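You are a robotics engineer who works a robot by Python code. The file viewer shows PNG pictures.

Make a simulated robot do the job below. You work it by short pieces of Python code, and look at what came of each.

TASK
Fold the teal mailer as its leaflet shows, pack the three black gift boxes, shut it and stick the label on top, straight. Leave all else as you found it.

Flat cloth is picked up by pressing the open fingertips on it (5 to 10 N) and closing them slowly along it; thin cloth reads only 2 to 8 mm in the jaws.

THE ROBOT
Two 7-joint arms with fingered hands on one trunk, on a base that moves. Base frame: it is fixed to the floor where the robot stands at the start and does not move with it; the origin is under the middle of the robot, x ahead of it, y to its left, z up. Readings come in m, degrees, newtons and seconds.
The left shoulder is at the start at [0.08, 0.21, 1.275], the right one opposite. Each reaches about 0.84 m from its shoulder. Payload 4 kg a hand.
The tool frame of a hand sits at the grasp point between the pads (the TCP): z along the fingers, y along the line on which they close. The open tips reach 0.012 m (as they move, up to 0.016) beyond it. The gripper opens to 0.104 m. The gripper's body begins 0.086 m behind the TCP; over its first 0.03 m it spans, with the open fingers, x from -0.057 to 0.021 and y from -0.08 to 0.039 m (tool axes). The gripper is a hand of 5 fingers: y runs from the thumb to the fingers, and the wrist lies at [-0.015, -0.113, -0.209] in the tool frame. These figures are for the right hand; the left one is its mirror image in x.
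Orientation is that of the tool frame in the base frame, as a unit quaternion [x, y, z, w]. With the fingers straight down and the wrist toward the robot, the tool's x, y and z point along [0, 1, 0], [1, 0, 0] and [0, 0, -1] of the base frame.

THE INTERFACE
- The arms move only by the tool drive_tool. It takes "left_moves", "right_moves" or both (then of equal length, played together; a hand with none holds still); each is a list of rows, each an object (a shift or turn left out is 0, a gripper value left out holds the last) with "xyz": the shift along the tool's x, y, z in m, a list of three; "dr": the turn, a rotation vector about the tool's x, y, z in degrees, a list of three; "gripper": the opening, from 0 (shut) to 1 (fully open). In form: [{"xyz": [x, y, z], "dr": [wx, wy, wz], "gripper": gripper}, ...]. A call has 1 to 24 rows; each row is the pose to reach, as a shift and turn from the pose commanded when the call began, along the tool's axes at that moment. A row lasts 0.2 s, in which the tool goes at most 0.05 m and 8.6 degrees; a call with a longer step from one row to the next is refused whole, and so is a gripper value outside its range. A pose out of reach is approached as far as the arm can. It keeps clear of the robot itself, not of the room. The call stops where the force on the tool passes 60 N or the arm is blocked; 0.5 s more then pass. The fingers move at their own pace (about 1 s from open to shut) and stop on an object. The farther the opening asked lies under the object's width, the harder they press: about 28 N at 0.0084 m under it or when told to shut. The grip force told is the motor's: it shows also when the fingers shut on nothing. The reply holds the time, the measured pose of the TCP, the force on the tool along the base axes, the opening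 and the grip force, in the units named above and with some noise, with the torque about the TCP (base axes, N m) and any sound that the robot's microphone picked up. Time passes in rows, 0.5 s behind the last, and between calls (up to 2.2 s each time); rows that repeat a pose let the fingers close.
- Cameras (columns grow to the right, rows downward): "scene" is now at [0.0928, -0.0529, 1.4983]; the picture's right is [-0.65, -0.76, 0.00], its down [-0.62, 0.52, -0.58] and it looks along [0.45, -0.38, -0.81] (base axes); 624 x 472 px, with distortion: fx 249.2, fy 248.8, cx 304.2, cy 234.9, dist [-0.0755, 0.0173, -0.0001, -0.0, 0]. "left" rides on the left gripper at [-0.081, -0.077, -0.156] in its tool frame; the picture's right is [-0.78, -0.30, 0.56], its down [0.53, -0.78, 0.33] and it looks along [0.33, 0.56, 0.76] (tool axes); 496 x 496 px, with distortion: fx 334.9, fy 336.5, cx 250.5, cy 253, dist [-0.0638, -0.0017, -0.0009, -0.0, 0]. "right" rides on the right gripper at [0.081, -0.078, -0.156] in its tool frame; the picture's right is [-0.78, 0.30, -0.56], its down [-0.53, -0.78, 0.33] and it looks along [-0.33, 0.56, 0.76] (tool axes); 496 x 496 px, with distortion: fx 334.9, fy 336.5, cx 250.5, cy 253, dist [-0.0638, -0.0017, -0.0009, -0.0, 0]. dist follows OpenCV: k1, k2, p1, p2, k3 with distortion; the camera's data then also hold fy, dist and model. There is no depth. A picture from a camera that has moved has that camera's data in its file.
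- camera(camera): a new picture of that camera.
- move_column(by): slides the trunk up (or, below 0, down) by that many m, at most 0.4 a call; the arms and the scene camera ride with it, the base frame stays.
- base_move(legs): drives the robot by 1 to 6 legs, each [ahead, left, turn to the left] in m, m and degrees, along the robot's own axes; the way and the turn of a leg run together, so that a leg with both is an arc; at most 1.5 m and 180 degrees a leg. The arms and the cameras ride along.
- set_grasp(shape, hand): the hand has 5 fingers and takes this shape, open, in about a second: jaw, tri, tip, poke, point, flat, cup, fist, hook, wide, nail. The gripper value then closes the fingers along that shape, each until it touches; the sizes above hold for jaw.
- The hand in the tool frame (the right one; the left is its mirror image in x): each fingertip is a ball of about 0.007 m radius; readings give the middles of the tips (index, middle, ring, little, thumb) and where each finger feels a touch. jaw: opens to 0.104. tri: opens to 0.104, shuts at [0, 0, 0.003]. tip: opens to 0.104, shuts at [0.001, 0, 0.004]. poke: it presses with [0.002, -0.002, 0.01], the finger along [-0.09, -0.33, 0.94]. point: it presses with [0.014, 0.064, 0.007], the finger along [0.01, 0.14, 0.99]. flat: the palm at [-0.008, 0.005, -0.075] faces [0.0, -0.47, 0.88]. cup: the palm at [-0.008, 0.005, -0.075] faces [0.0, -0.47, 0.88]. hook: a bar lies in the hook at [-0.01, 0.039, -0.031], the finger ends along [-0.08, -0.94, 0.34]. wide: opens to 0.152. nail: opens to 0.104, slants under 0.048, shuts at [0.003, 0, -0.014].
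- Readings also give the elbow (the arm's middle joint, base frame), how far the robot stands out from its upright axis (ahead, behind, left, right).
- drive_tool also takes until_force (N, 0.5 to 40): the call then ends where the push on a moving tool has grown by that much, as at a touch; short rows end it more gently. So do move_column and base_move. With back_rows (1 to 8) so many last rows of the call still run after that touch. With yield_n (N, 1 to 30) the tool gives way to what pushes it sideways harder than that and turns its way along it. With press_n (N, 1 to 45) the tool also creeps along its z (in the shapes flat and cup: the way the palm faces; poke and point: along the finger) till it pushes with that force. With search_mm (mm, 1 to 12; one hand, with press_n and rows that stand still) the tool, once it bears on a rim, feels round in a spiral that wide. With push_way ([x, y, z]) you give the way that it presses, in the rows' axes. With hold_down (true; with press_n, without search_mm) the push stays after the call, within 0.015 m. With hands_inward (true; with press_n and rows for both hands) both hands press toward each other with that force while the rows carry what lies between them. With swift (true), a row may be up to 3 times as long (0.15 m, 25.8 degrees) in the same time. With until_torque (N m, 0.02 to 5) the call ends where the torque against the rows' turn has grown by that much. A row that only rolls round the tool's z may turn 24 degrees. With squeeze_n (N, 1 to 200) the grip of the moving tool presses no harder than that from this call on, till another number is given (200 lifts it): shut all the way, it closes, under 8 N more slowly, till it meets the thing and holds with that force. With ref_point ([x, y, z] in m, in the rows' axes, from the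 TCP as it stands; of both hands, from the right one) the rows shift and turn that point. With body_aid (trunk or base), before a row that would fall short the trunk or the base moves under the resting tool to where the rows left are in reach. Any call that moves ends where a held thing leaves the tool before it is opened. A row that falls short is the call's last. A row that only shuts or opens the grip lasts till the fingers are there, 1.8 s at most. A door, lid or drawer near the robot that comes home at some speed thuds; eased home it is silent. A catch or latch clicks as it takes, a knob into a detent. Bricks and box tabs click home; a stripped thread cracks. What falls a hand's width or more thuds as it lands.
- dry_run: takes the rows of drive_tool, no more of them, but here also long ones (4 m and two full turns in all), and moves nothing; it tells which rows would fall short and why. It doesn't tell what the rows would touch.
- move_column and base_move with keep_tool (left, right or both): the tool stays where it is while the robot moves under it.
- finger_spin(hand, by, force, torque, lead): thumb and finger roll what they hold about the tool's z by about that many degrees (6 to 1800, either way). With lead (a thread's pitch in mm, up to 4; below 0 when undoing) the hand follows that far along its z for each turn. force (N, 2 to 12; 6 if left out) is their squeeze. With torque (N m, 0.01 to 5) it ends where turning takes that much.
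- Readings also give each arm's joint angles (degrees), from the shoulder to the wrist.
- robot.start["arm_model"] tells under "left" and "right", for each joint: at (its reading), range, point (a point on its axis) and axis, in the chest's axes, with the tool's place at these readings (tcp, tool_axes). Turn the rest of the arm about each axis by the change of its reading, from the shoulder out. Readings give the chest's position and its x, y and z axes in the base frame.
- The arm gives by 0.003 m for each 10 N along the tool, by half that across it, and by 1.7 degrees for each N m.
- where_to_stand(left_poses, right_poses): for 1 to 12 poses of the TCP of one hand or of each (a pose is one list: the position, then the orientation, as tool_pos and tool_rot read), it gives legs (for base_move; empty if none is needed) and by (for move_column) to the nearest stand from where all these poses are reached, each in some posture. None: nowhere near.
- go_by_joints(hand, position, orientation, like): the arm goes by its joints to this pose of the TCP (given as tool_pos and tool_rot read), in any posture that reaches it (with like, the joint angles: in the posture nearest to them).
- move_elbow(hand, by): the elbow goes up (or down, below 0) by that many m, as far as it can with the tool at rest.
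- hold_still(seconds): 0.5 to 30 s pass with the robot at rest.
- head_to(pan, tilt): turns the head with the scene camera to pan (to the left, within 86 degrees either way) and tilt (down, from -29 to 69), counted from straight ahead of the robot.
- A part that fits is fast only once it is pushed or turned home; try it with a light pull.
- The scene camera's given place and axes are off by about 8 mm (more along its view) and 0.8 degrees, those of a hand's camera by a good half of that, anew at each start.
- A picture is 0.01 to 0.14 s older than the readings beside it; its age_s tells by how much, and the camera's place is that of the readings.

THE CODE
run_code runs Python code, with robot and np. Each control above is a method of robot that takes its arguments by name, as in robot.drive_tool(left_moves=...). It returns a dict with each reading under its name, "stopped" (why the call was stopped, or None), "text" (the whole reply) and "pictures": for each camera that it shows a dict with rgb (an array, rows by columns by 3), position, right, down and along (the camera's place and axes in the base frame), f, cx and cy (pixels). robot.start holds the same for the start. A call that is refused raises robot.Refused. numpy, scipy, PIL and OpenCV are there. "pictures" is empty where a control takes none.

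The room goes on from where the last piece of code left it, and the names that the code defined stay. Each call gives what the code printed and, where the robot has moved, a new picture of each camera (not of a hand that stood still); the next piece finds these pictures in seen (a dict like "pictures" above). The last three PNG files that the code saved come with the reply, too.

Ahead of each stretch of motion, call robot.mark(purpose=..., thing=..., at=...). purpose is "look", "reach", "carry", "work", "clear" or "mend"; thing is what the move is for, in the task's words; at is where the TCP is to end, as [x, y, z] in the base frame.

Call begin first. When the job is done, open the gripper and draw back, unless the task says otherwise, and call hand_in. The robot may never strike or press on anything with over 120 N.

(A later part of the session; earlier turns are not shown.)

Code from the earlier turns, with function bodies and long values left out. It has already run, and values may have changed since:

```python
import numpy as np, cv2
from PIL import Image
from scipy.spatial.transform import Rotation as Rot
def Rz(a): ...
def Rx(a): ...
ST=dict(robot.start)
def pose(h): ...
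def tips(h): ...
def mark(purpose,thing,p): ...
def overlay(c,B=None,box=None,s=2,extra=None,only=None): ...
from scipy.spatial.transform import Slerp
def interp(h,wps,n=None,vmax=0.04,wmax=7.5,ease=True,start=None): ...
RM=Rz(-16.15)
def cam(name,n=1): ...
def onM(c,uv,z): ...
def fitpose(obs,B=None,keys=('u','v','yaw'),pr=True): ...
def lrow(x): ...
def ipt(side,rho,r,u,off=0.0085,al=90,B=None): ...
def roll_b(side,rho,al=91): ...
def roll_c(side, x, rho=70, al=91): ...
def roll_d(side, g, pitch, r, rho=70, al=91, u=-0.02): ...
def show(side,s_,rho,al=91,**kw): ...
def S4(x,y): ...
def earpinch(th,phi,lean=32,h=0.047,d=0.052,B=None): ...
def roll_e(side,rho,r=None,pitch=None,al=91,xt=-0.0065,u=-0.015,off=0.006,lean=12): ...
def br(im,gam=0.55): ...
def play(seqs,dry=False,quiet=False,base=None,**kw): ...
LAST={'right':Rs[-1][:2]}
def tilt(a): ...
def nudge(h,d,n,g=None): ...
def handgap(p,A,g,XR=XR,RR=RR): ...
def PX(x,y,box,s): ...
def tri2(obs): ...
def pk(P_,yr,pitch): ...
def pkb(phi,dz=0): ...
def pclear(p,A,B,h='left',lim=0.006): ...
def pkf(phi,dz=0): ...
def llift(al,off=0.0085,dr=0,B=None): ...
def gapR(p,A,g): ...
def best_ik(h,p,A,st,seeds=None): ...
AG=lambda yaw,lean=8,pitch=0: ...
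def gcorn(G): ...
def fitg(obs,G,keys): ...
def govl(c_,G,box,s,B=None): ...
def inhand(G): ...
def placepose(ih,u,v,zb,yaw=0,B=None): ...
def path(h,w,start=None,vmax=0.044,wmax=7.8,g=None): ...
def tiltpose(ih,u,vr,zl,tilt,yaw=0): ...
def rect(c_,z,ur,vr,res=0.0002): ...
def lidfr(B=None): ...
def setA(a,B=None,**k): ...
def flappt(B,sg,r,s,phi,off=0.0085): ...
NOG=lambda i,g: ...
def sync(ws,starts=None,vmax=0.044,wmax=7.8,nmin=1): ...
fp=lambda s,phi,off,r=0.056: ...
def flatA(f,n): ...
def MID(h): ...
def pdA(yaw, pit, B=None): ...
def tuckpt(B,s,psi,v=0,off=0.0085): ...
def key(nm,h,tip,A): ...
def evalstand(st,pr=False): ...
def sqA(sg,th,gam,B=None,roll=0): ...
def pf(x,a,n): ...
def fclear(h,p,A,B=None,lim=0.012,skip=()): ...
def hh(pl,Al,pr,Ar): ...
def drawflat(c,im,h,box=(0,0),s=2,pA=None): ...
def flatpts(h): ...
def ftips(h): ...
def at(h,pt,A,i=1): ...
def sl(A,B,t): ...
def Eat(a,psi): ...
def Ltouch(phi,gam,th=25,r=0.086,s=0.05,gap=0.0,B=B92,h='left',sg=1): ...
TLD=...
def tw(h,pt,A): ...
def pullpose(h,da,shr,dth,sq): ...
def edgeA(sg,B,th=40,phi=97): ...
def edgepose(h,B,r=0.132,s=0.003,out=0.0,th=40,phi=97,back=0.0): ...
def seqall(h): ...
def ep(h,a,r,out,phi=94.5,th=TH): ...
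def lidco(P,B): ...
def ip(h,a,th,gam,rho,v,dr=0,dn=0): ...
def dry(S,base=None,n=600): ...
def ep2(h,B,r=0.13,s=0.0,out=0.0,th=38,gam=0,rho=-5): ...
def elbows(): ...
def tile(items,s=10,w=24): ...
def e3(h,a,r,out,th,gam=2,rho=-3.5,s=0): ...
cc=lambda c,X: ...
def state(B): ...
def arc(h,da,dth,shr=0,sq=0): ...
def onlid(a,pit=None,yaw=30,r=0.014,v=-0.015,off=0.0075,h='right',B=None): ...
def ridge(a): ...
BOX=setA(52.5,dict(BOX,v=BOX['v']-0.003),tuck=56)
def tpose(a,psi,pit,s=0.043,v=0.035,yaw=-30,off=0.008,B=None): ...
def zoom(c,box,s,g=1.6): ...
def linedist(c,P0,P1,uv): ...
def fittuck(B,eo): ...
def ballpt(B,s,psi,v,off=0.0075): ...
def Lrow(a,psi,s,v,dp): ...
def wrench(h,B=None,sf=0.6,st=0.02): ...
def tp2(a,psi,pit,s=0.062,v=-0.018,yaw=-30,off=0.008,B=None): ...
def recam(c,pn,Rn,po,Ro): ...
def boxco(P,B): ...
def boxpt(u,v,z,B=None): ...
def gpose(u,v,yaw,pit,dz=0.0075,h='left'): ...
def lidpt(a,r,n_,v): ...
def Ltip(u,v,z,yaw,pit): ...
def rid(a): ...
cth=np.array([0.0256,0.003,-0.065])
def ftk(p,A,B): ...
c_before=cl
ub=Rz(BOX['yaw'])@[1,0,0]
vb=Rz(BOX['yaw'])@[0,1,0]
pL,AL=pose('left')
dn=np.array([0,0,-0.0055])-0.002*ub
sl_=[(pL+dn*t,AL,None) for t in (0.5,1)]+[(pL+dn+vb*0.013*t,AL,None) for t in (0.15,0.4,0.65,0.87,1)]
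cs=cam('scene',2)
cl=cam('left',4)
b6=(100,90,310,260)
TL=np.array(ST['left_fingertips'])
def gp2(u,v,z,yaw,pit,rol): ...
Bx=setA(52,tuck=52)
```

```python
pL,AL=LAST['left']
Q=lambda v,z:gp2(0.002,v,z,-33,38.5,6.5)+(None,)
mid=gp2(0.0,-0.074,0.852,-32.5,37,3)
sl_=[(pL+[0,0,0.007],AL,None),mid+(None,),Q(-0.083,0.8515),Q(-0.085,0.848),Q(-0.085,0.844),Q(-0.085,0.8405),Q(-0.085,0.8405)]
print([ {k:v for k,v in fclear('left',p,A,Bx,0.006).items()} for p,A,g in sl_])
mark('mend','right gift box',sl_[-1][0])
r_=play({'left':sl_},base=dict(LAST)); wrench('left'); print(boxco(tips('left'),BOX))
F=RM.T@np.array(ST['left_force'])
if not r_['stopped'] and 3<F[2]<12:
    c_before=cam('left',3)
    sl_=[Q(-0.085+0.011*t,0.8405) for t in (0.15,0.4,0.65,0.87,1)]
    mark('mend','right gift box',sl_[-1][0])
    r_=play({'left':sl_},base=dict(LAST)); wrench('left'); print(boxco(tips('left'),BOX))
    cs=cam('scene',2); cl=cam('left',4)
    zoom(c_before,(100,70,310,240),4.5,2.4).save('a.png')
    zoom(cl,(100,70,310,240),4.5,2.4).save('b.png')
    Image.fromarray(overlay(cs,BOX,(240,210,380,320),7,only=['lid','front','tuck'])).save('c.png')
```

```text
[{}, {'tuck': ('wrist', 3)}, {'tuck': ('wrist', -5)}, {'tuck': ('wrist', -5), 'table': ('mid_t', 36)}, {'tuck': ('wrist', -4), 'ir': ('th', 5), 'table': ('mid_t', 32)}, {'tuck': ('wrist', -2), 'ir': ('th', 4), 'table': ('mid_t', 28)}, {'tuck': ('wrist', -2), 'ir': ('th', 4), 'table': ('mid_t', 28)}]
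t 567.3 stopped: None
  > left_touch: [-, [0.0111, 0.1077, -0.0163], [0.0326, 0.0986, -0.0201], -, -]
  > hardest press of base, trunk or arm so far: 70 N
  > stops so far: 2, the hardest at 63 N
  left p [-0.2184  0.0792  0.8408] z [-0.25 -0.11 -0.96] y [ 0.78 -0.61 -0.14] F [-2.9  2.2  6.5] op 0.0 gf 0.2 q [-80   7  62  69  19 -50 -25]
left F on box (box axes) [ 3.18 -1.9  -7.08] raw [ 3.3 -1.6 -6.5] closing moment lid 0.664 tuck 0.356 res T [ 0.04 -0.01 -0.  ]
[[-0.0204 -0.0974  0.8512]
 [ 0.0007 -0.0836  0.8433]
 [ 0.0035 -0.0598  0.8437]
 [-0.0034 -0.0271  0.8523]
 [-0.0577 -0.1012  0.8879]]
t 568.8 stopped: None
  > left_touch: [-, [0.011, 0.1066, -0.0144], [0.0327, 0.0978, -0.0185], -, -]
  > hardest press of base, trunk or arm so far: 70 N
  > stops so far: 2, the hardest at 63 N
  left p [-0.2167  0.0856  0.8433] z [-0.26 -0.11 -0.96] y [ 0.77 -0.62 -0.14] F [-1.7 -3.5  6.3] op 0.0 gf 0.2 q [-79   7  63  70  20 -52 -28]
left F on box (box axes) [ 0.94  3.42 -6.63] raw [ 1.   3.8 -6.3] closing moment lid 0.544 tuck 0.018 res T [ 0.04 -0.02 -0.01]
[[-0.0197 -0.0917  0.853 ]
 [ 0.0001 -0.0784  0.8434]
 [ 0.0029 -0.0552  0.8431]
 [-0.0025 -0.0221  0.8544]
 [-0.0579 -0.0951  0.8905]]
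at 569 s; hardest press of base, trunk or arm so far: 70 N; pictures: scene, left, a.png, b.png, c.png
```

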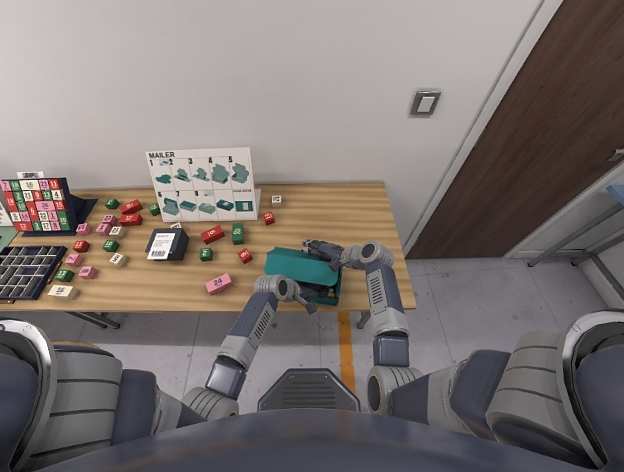

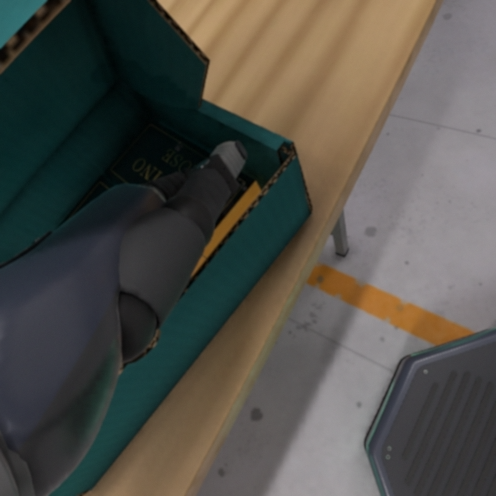

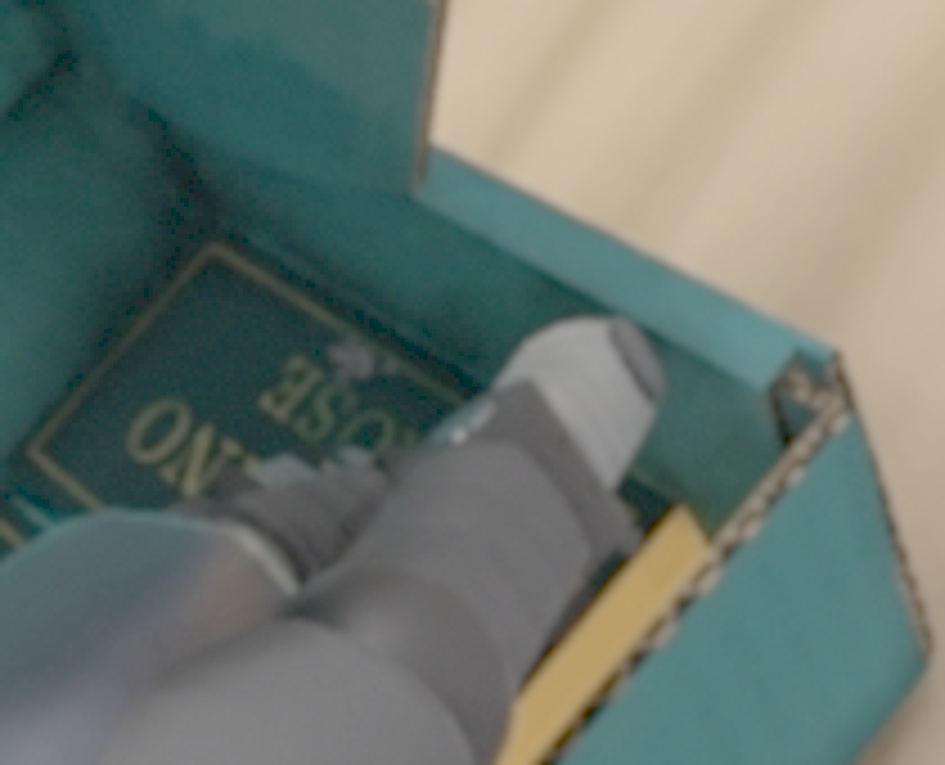

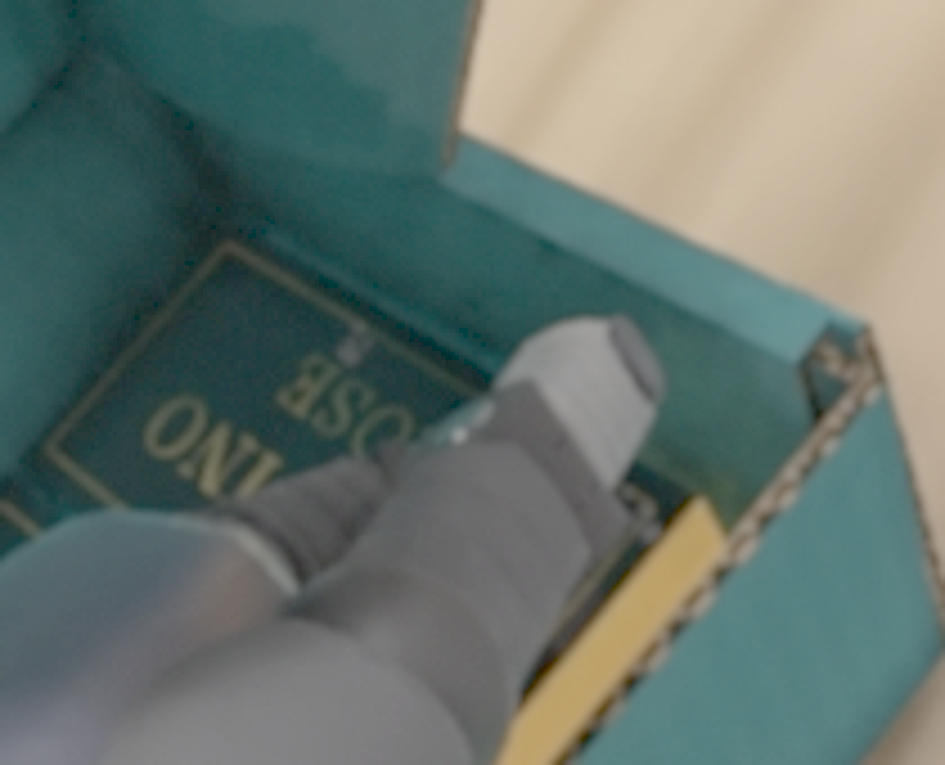

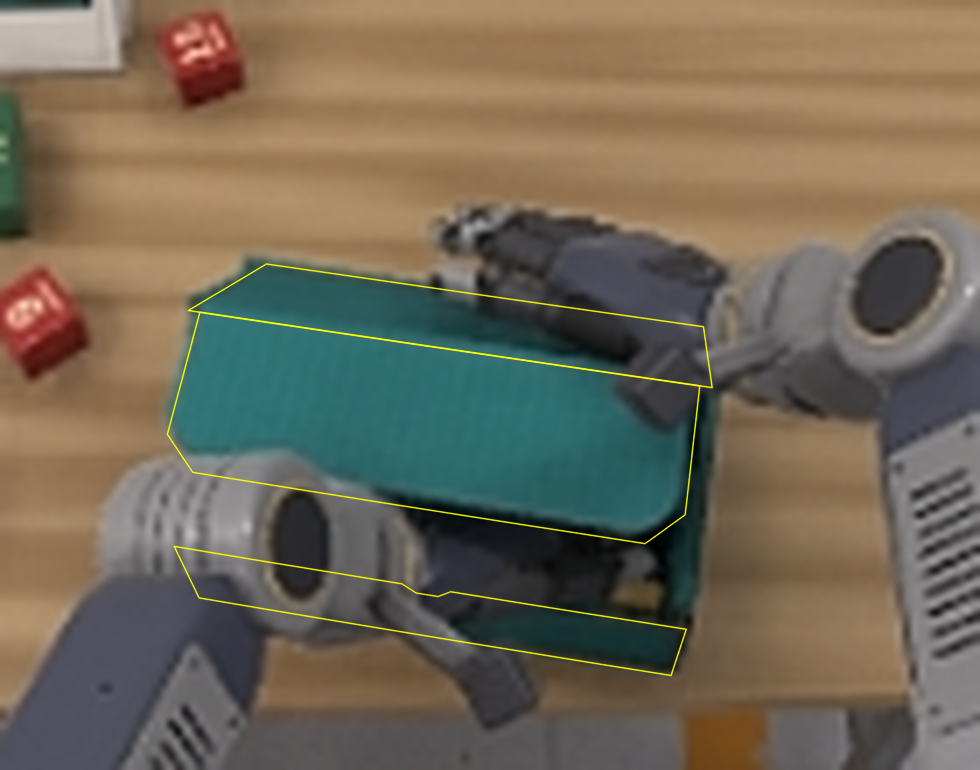

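```python
b6=(100,70,310,240)
for nm,c,pts,wl in (('before',c_before,dict(BRgold=(215,245),BLgold=(30,450),FR=(681,505)),[(415,198),(755,392)]),('after',cl,dict(BRgold=(230,243),BLgold=(48,450),FR=(697,497),G2BRgold=(2,503)),[(442,178),(790,367)])):
    print(nm,{k:boxco(onM(c,PX(*q,b6,4.5),0.838),BOX)[0][:2].tolist() for k,q in pts.items()},'wall',[boxco(onM(c,PX(*q,b6,4.5),0.882),BOX)[0][:2].tolist() for q in wl])
```

```text
before {'BRgold': [0.0713, -0.1104], 'BLgold': [0.0728, -0.0607], 'FR': [-0.0433, -0.1133]} wall [[-0.0105, -0.1169], [-0.0713, -0.1153]]
after {'BRgold': [0.0701, -0.1061], 'BLgold': [0.0712, -0.0564], 'FR': [-0.0436, -0.1081], 'G2BRgold': [0.0715, -0.044]} wall [[-0.0105, -0.1141], [-0.0718, -0.112]]
at 569 s; hardest press of base, trunk or arm so far: 70 N; pictures: none, as the robot has not moved
```

```python
sl_=[Q(-0.074,0.8418),Q(-0.0735,0.8428),Q(-0.072,0.843),Q(-0.070,0.843),Q(-0.068,0.843),Q(-0.067,0.843)]
mark('mend','right gift box',sl_[-1][0])
r_=play({'left':sl_},base=dict(LAST)); wrench('left'); print(boxco(tips('left'),BOX))
c_before=cl; cs=cam('scene',2); cl=cam('left',4)
zoom(cl,(100,70,310,240),4.5,2.4).save('b.png')
Image.fromarray(overlay(cs,BOX,(240,210,380,320),7,only=['lid','front','tuck'])).save('c.png')
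```

```text
t 570.5 stopped: None
  > left_touch: [-, [0.0133, 0.1097, -0.0174], [0.033, 0.0992, -0.0202], -, -]
  > hardest press of base, trunk or arm so far: 70 N
  > stops so far: 2, the hardest at 63 N
  left p [-0.2149  0.0967  0.8414] z [-0.26 -0.1  -0.96] y [ 0.78 -0.61 -0.15] F [ 0.5 -0.1  2.6] op 0.0 gf 0.0 q [-79   6  63  70  20 -52 -27]
left F on box (box axes) [-0.28  1.09 -3.31] raw [-0.5 -0.  -2.6] closing moment lid 0.23 tuck -0.12 res T [0.   0.01 0.01]
[[-0.019  -0.0784  0.849 ]
 [ 0.0051 -0.066   0.8461]
 [ 0.0035 -0.0436  0.8433]
 [-0.0028 -0.0101  0.8524]
 [-0.0575 -0.084   0.8879]]
at 570 s; hardest press of base, trunk or arm so far: 70 N; pictures: scene, left, b.png, c.png
```

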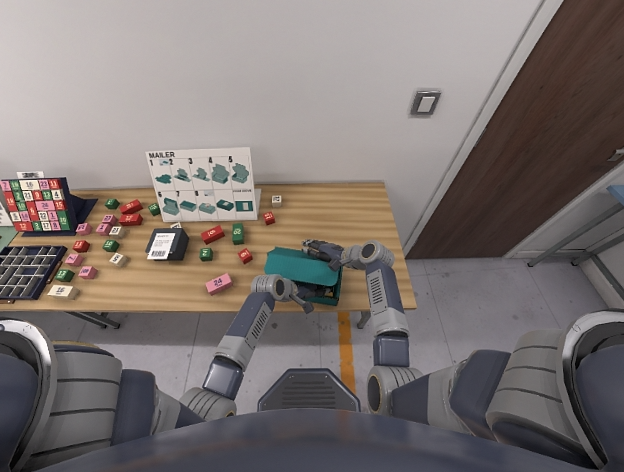

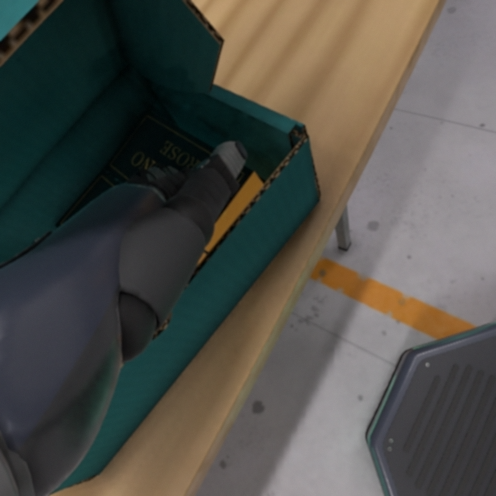

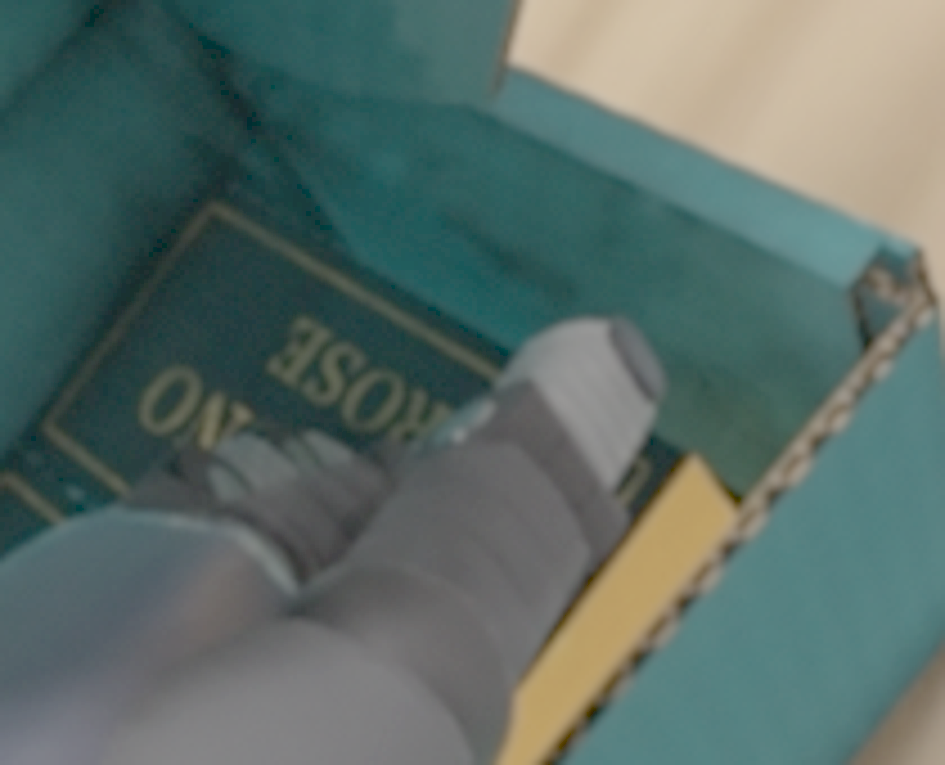

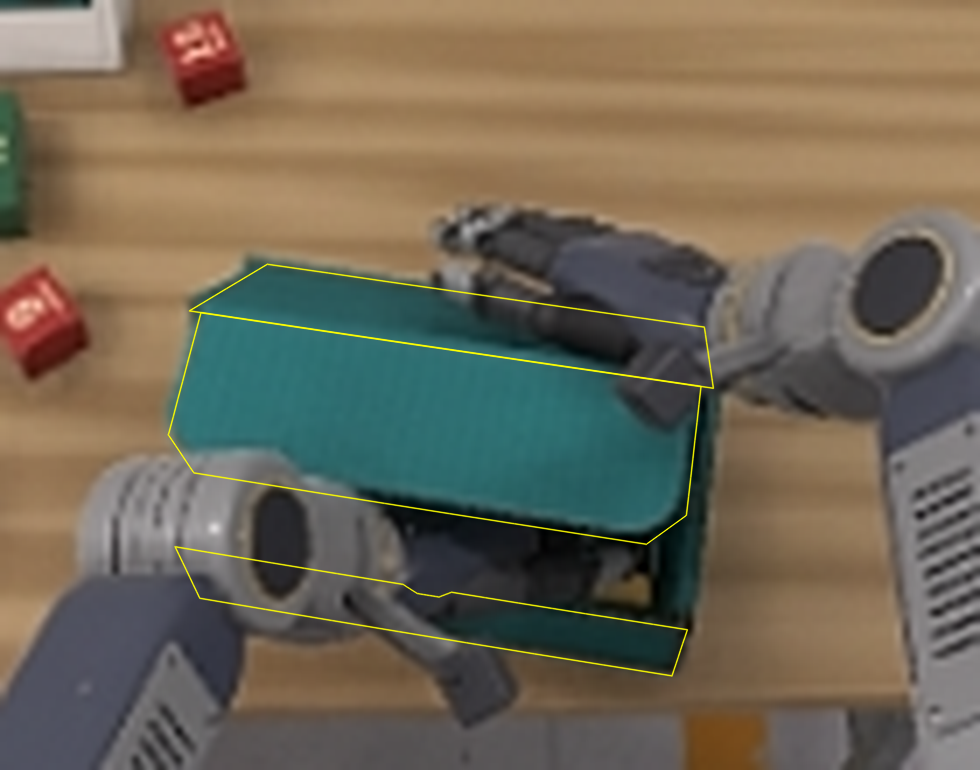

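```python
for nm,c,pts,wl in (('after',cl,dict(BRgold=(215,203),BLgold=(45,430),FR=(695,452),G2BRgold=(12,478)),[(497,113),(843,287)]),):
    print(nm,{k:boxco(onM(c,PX(*q,b6,4.5),0.838),BOX)[0][:2].tolist() for k,q in pts.items()},'wall',[boxco(onM(c,PX(*q,b6,4.5),0.882),BOX)[0][:2].tolist() for q in wl])
zoom(cs,(255,268,350,310),11,2.2).save('a.png')
```

```text
after {'BRgold': [0.0773, -0.0988], 'BLgold': [0.0722, -0.0468], 'FR': [-0.0402, -0.1024], 'G2BRgold': [0.0707, -0.0365]} wall [[-0.0124, -0.1141], [-0.072, -0.1126]]
at 570 s; hardest press of base, trunk or arm so far: 70 N; pictures: a.png
```

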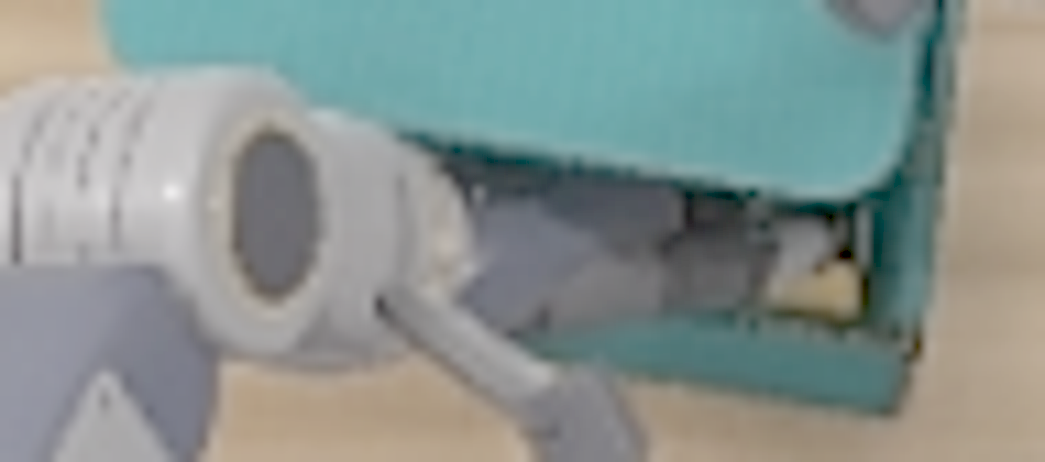

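```python
sl_=[Q(-0.067,0.846),Q(-0.067,0.850),gp2(-0.004,-0.066,0.858,-32.5,36.5,4)+(None,),gp2(-0.014,-0.063,0.868,-32,35,2)+(None,)]
print([ {k:v for k,v in fclear('left',p,A,Bx,0.006).items()} for p,A,g in sl_])
mark('mend','right gift box',sl_[-1][0])
r_=play({'left':sl_},base=dict(LAST))
cs=cam('scene',2); cl=cam('left',4)
zoom(cl,(100,90,310,260),4.5,2.4).save('b.png')
zoom(cs,(255,268,350,310),11,2.2).save('a.png')
```

```text
[{'tuck': ('wrist', -4), 'table': ('mid_t', 34)}, {'tuck': ('wrist', -5)}, {}, {}]
t 571.8 stopped: None
  > hardest press of base, trunk or arm so far: 70 N
  > stops so far: 2, the hardest at 63 N
  left p [-0.2294  0.1031  0.856 ] z [-0.22 -0.17 -0.96] y [ 0.79 -0.61 -0.07] F [ 0.9 -0.8 -0.2] op 0.0 gf 0.0 q [-90  -7  61  77  32 -46 -18]
at 572 s; hardest press of base, trunk or arm so far: 70 N; pictures: scene, left, b.png, a.png
```

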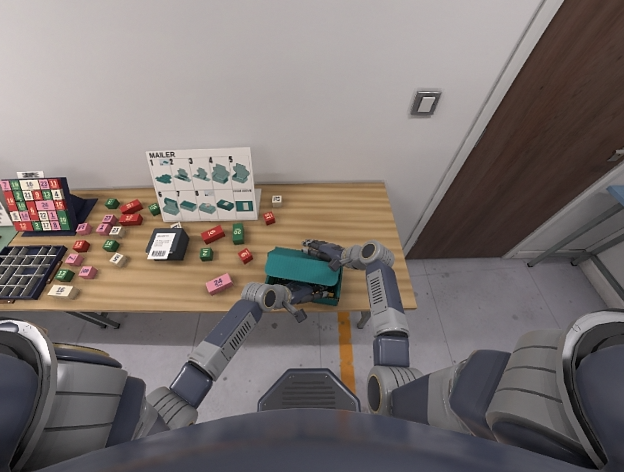

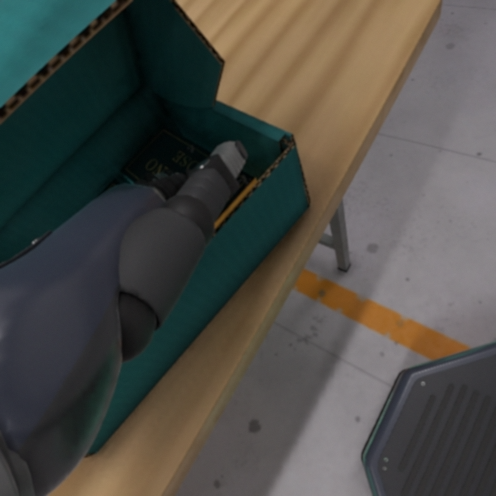

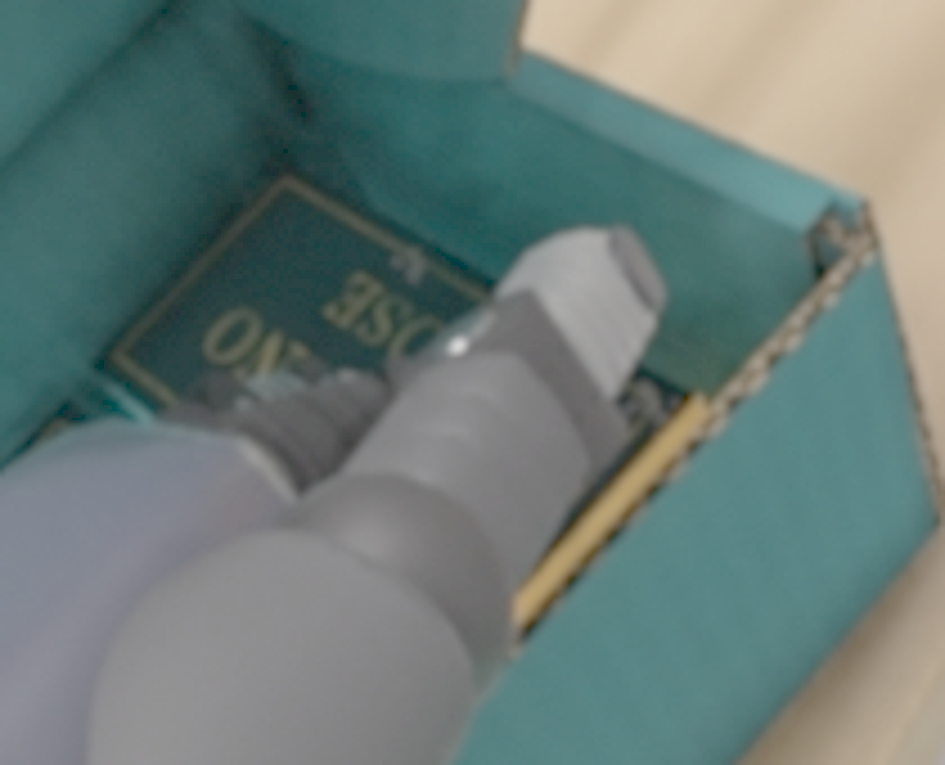

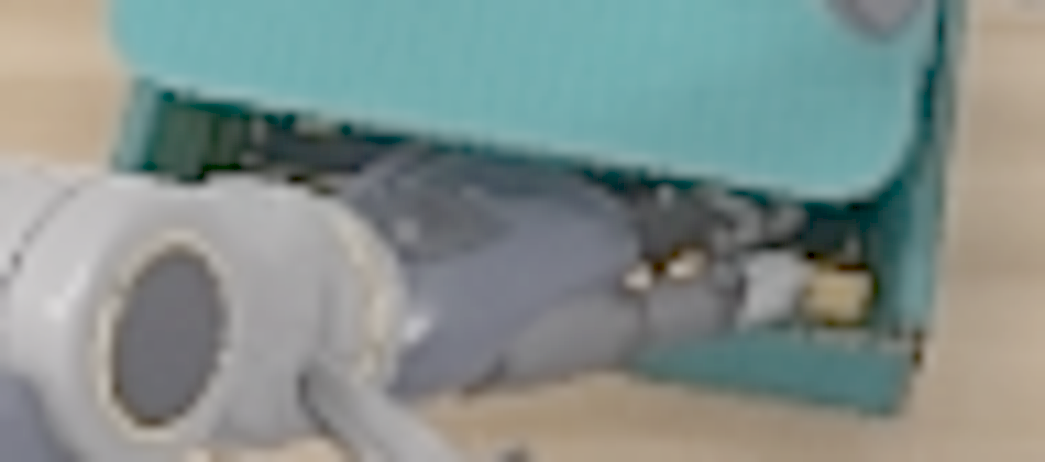

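```python
b6=(100,90,310,260)
for nm,c,pts,wl in (('after',cl,dict(BRgold=(287,180),BLgold=(112,357),FR=(697,392),G2BRgold=(58,425)),[(508,82),(805,237)]),):
    print(nm,{k:boxco(onM(c,PX(*q,b6,4.5),0.838),BOX)[0][:2].tolist() for k,q in pts.items()},'wall',[boxco(onM(c,PX(*q,b6,4.5),0.882),BOX)[0][:2].tolist() for q in wl])
obs=[(cl,PX(870,222,b6,4.5),'front',7),(cl,PX(940,520,b6,4.5),'front',0),(cl,np.array([224.,63]),'fr',5),
     (cs,PX(921,352,(255,268),11),'front',7),(cs,PX(900,413,(255,268),11),'front',0)]
zoom(cs,(240,230,380,320),8).save('b.png')
```

```text
after {'BRgold': [0.0703, -0.0997], 'BLgold': [0.0715, -0.0495], 'FR': [-0.0432, -0.1035], 'G2BRgold': [0.0692, -0.0324]} wall [[-0.011, -0.1142], [-0.0732, -0.1119]]
at 572 s; hardest press of base, trunk or arm so far: 70 N; pictures: b.png
```

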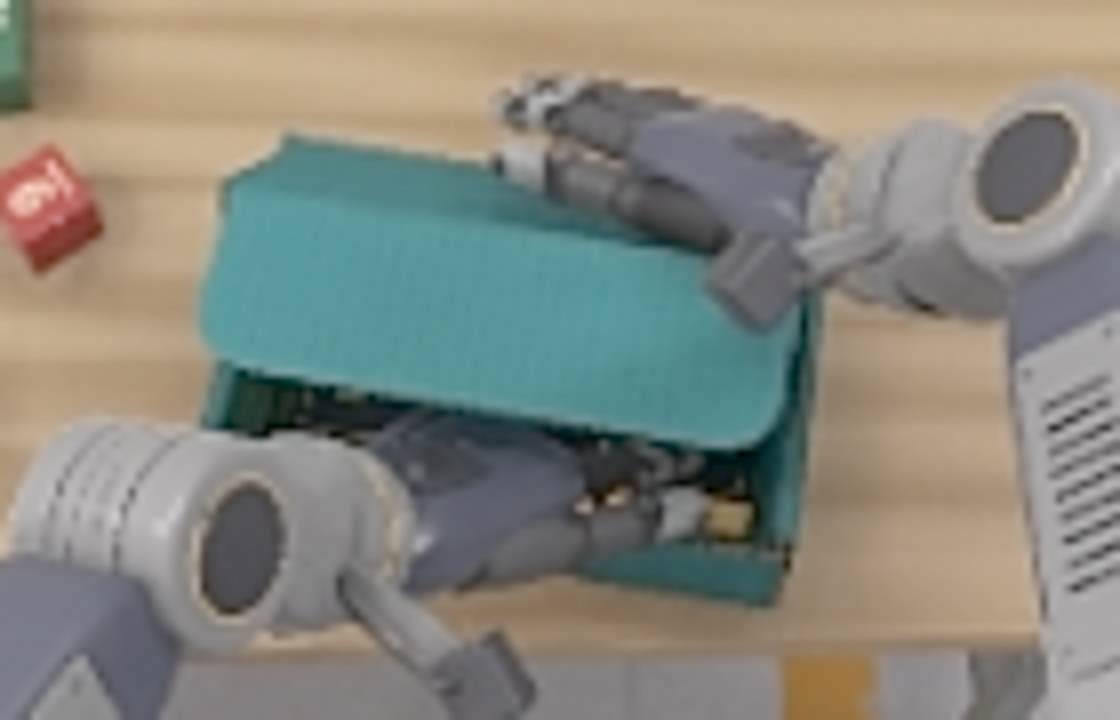

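```python
obs=[(cl,PX(870,222,b6,4.5),'front',7),(cl,PX(940,520,b6,4.5),'front',0),(cl,np.array([224.,63]),'fr',5),(cl,np.array([92.,454]),'front',1),
     (cs,PX(283,135,(240,230),8),'ol',2),(cs,PX(220,182,(240,230),8),'lid',2),(cs,PX(777,606,(240,230),8),'front',0)]
Bf=fitpose(obs[:3]+obs[4:],setA(52),('u','v','yaw','lid')); print('a',180-Bf['back']-Bf['lid'])
BOX.update(Bf); BOX['tuck']=54
ub=Rz(BOX['yaw'])@[1,0,0]; vb=Rz(BOX['yaw'])@[0,1,0]
Lw=[Ltip(-0.055,-0.052,0.903,-30,31),Ltip(-0.105,-0.04,0.925,-28,27),Ltip(-0.14,-0.033,0.955,-26,25),Ltip(-0.138,-0.03,0.972,-26,24)]
sl_=path('left',Lw,start=LAST['left'],vmax=0.028,wmax=5,g=NOG); n1=len(sl_)
print(n1,[{k:v for k,v in fclear('left',p,A,BOX,0.008).items()} for p,A,g in sl_])
pR,AR=pose('right'); Rq=onlid(34,35.5,yaw=35,r=0.013,v=-0.010,off=0.0085)
a_now=53; thq=Rq[0]+Rq[1]@cth
def rrow(t):
    A=Slerp([0,1],Rot.from_matrix([AR,Rq[1]]))(t).as_matrix(); a=a_now+(34-a_now)*t
    c=thq+rid(a)-rid(34); c0=thq+rid(a_now)-rid(34)
    return (c+(1-t)*(pR+AR@cth-c0)-A@cth,A,None)
print('offset now',pR+AR@cth-(thq+rid(a_now)-rid(34)))
ts=[0.08,0.22,0.38,0.54,0.7,0.84,0.95,1]
Lq=tp2(34,54,23,s=0.061,v=-0.018,yaw=-26,off=0.018)
s2=[sl_[-1]]*3+[(p,A,None) for p,A,g in interp('left',[Lq],6,0.02,7.5,True,sl_[-1][:2])]
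k=3
S={'left':sl_+s2[:len(ts)-k+1+3],'right':[(pR,AR,None)]*(n1-k)+[rrow(t) for t in ts]+[rrow(1)]*4}
print(len(S['left']),len(S['right']))
for l,r,t in zip(S['left'],S['right'],[0]*(n1-k)+ts+[1]*4):
    print(round(t,2),boxco(l[0]+l[1]@TLD['left'][1],BOX)[0],fclear('left',l[0],l[1],setA(52-18*t,tuck=54),0.02),hh(l[0],l[1],r[0],r[1])[0])
```

```text
{'u': np.float64(-0.1075), 'v': np.float64(0.1066), 'yaw': np.float64(-10.5961), 'lid': np.float64(40.47)} res [ 0.5 -0.4 -0.7  0.5 -0.1 -0.1  0.5 -0.4  0.   0.8 -1.1  0.2]
a 50.283485978778856
8 [{}, {}, {}, {}, {}, {}, {}, {}]
offset now [-0.0108  0.0035 -0.0015]
17 17
0 [-0.0274 -0.06    0.8776] {'front': ('idx_t', 20)} 87
0 [-0.0451 -0.0547  0.8956] {'front': ('idx_t', 18)} 90
0 [-0.0649 -0.0494  0.9081] {'front': ('mid_t', 17)} 98
0 [-0.0873 -0.0439  0.9168] {} 110
0 [-0.1087 -0.0393  0.927 ] {} 119
0.08 [-0.1313 -0.0362  0.9413] {} 127
0.22 [-0.14   -0.032   0.9603] {} 123
0.38 [-0.138 -0.03   0.972] {} 107
0.54 [-0.138 -0.03   0.972] {} 99
0.7 [-0.138 -0.03   0.972] {} 92
0.84 [-0.138 -0.03   0.972] {} 86
0.95 [-0.135  -0.03    0.9709] {} 80
1 [-0.1296 -0.0299  0.9688] {} 76
1 [-0.1242 -0.0298  0.9668] {'tuck': ('ring_t', 16)} 75
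1 [-0.1188 -0.0297  0.9648] {'tuck': ('ring_t', 12)} 73
1 [-0.1134 -0.0297  0.9627] {'tuck': ('ring_t', 8)} 72
1 [-0.111  -0.0296  0.9618] {'tuck': ('ring_t', 6)} 71
at 572 s; hardest press of base, trunk or arm so far: 70 N; pictures: none, as the robot has not moved
```

```python
d_=play(S,dry=True,base={'left':LAST['left']})
mark('work','lid of the mailer',Rq[0])
r_=play({h:s_[:-1] if False else s_ for h,s_ in S.items()},base={'left':LAST['left']})
B9=setA(34,tuck=54); state(B9); wrench('right',B9); print(elbows())
cs=cam('scene',2); cl=cam('left',2); cr=cam('right',2)
Image.fromarray(overlay(cs,B9,(240,210,380,320),7,only=['lid','tuck','front'])).save('a.png')
Image.fromarray(overlay(cl,B9,None,2,only=['lid','tuck','front'])).save('b.png')
Image.fromarray(overlay(cr,B9,None,2,only=['lid','tuck','front'])).save('c.png')
```

```text
DRY 17 every row is in reach
t 575.6 stopped: None
  > right_touch: [-, -, -, -, [0.0235, 0.0042, -0.0648]]
  > hardest press of base, trunk or arm so far: 70 N
  > stops so far: 2, the hardest at 63 N
  left p [-0.3154  0.1435  0.934 ] z [-0.   -0.2  -0.98] y [ 0.83 -0.54  0.11] F [-0.2  0.4  0.4] op 0.0 gf 0.1 q [-63 -35  16 108   5 -30  20]
  right p [-0.1463  0.0626  0.8841] z [-0.14  0.3  -0.94] y [ 0.94  0.34 -0.03] F [0.5 0.  0.8] op 0.0 gf 0.1 q [-55   4  48  75  27 -49 -20]
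left [[0.2201, 0.0453, -0.0435], [0.2019, 0.0368, -0.0291], [0.2003, 0.0362, -0.0045], [0.2135, 0.0381, 0.0265], [0.2734, 0.0487, -0.051]] [None, [0.1965, 0.0362, -0.0284], [0.1971, 0.0387, -0.0061], None, None]
right [[0.0366, -0.0081, 0.001], [0.0147, -0.009, -0.0103], [0.0091, -0.0085, -0.0342], [0.0163, -0.0089, -0.0668], [0.0874, -0.0105, -0.0029]] [None, None, None, None, [0.125, -0.0026, -0.0463]]
right F on box (box axes) [-1.07  0.23 -0.78] raw [-0.5 -0.1 -0.8] closing moment lid 0.157 tuck -0.031 res T [-0.01 -0.01 -0.03]
[[-0.011, 0.373, -0.237], [0.072, -0.195, -0.298]]
at 576 s; hardest press of base, trunk or arm so far: 70 N; pictures: scene, right, left, a.png, b.png, c.png
```

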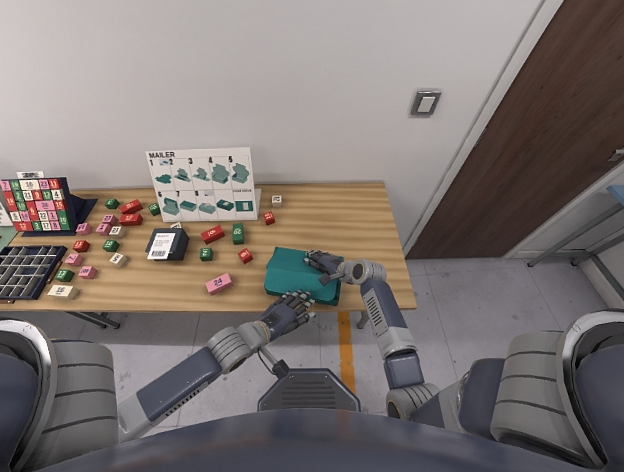

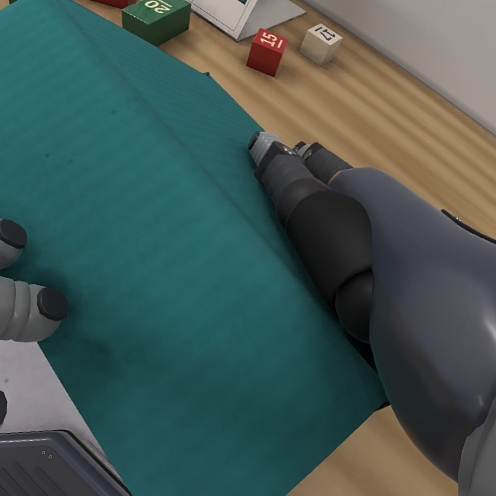

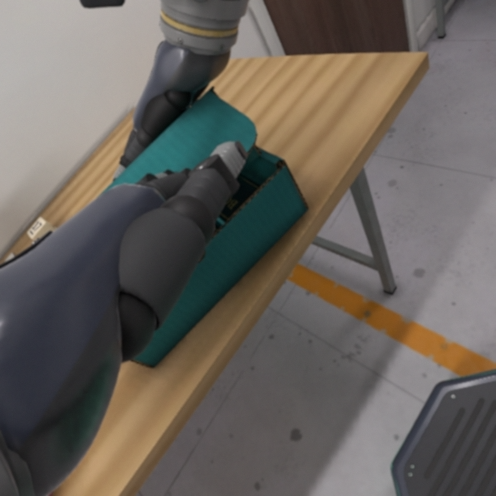

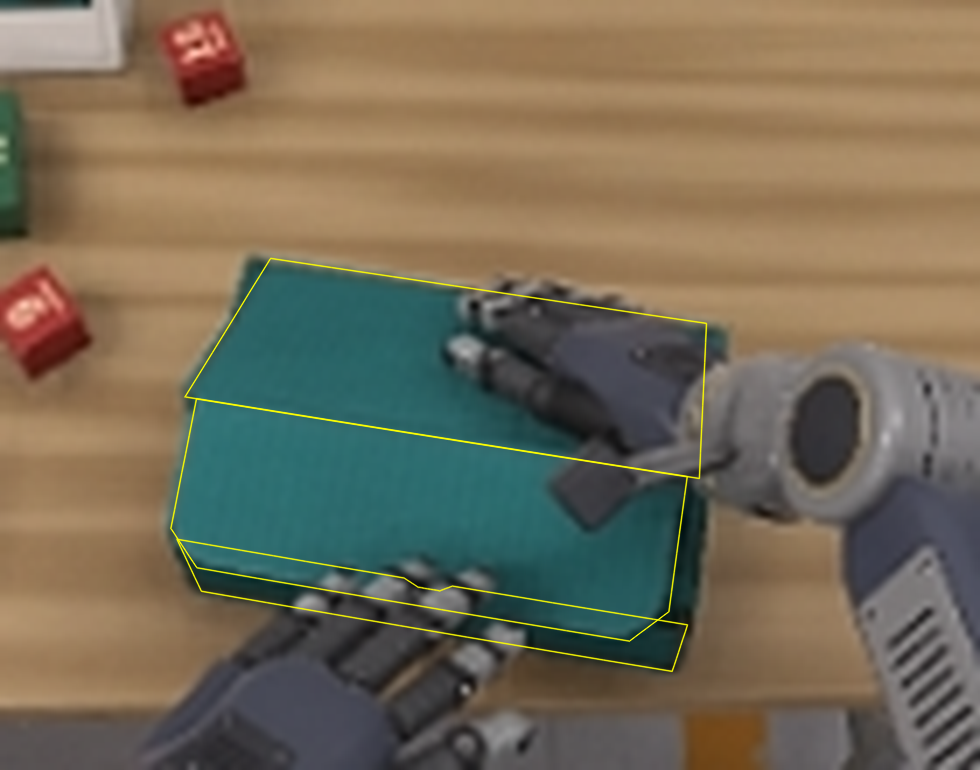

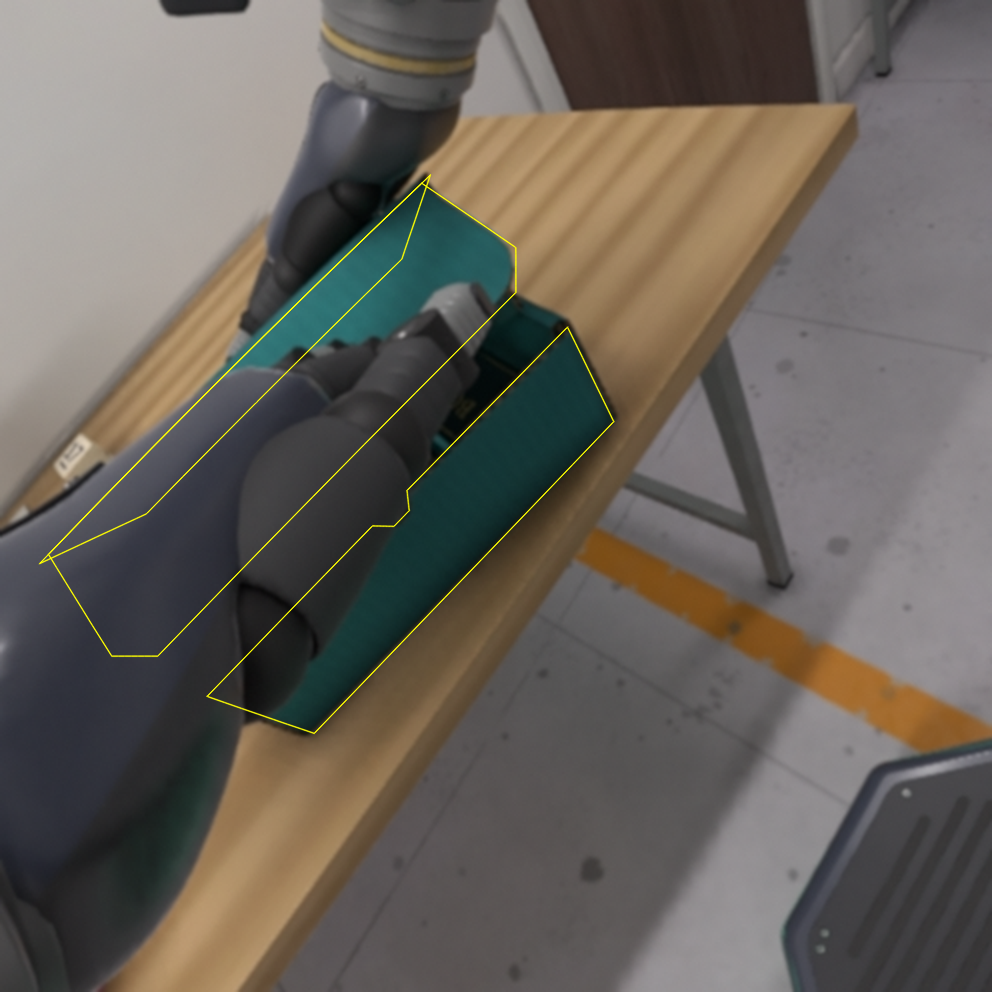

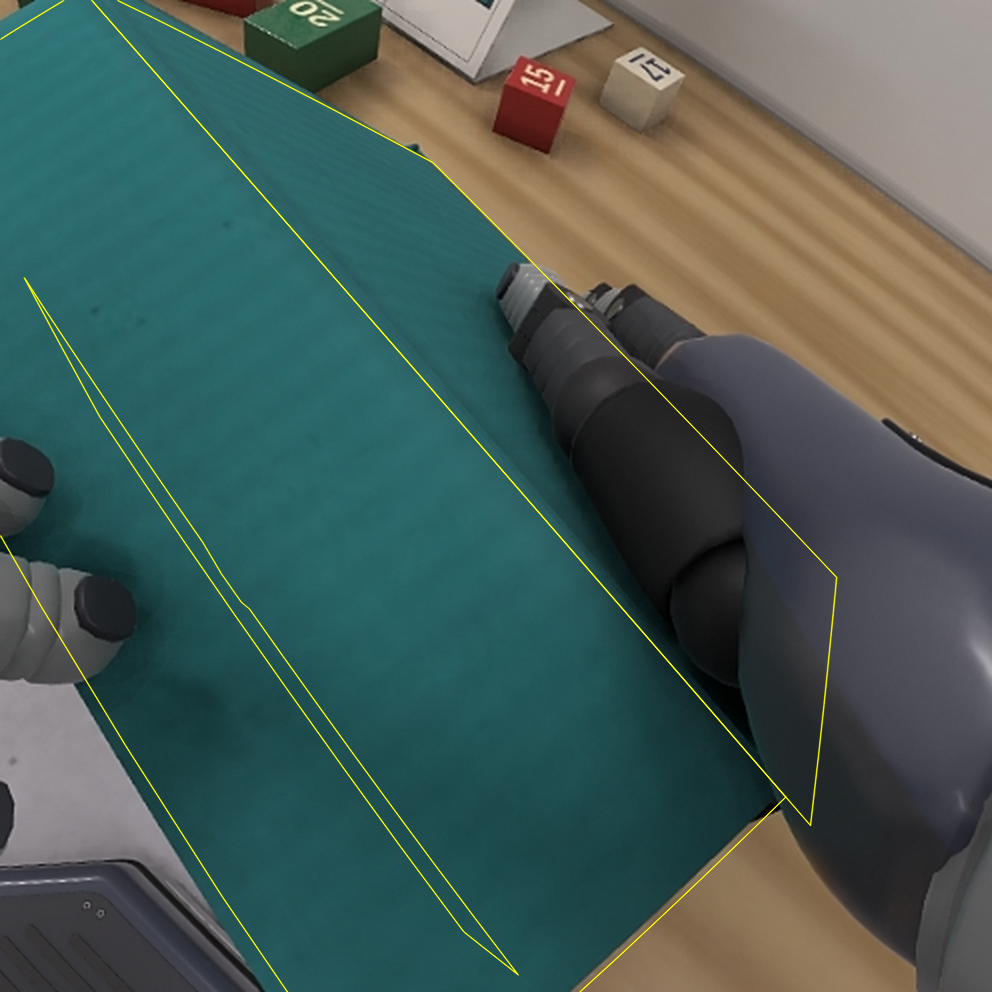

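```python
Lf=[tp2(a,ps,pt,s=s_,yaw=-26,off=o) for a,ps,pt,s_,o in ((34,54,23,0.0615,0.0095),(34,64,21,0.061,0.007),(34,76,19,0.060,0.0065),(34,88,16,0.058,0.006),(34,98,14,0.057,0.006),(33.5,104.5,13,0.0565,0.006),(30.5,107.5,12.5,0.056,0.006))]
sl_=path('left',Lf,start=LAST['left'],vmax=0.008,wmax=3,g=NOG); n=len(sl_); print(n)
pR,AR=LAST['right']
Ra=onlid(34,36.5,yaw=35,r=0.012,v=-0.010,off=0.004); Rb_=onlid(30,32.5,yaw=35,r=0.0125,v=-0.010,off=0.004)
def mix(P,Q_,t): return (P[0]+(Q_[0]-P[0])*t,Slerp([0,1],Rot.from_matrix([P[1],Q_[1]]))(t).as_matrix(),None)
sr_=[mix((pR,AR),Ra,min(1,(i+1)/3)) if i<n-3 else mix(Ra,Rb_,(i-(n-4))/3) for i in range(n)]
mark('work','tuck of the mailer',Lf[-1][0])
r_=play({'left':sl_,'right':sr_},base=dict(LAST))
B9=setA(29.5,tuck=105); state(B9); wrench('right',B9); wrench('left',B9)
cl=cam('left',2); cr=cam('right',2)
zoom(cl,(180,30,360,230),5).save('a.png')
Image.fromarray(overlay(cr,B9,None,2,only=['lid','tuck','front'])).save('b.png')
```

```text
14
t 578.9 stopped: None
  > left_touch: [-, -, [0.0371, 0.1043, -0.0222], -, -]
  > right_touch: [[0.0125, 0.0944, -0.0191], [-0.011, 0.104, -0.0137], [-0.0331, 0.0947, -0.0195], [-0.0542, 0.0736, -0.0311], -]
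  > hardest press of base, trunk or arm so far: 70 N
  > stops so far: 2, the hardest at 63 N
  left p [-0.27    0.1362  0.8573] z [ 0.18 -0.24 -0.96] y [ 0.79 -0.54  0.28] F [-3.1  0.2  1.9] op 0.0 gf 0.0 q [-59 -26  16  84  -2  -6  16]
  right p [-0.1466  0.0644  0.8756] z [-0.09  0.29 -0.95] y [0.94 0.33 0.01] F [ 1.  -0.2  3.9] op 0.0 gf 0.1 q [-57   2  47  75  28 -43 -19]
left [[0.1593, 0.0632, -0.0429], [0.1408, 0.0518, -0.0291], [0.1392, 0.0542, -0.0045], [0.1532, 0.0549, 0.0271], [0.2119, 0.0726, -0.0501]] [None, None, [0.1333, 0.0484, -0.0036], None, None]
right [[0.0344, -0.0071, 0.0024], [0.0121, -0.0064, -0.0096], [0.008, -0.0062, -0.0335], [0.0168, -0.0053, -0.0652], [0.0895, -0.0091, -0.0001]] [[0.0347, -0.0011, 0.0037], [0.0123, 0.0003, -0.0093], [0.0087, -0.0002, -0.0337], [0.0164, -0.0008, -0.0648], None]
right F on box (box axes) [-1.18  0.32 -3.34] raw [-1.   0.  -3.9] closing moment lid 0.063 tuck -0.462 res T [ 0.   -0.01  0.  ]
left F on box (box axes) [ 2.98  0.46 -1.67] raw [ 3.1  0.3 -1.9] closing moment lid 0.164 tuck 0.166 res T [ 0.03 -0.01  0.01]
at 579 s; hardest press of base, trunk or arm so far: 70 N; pictures: scene, right, left, a.png, b.png
```

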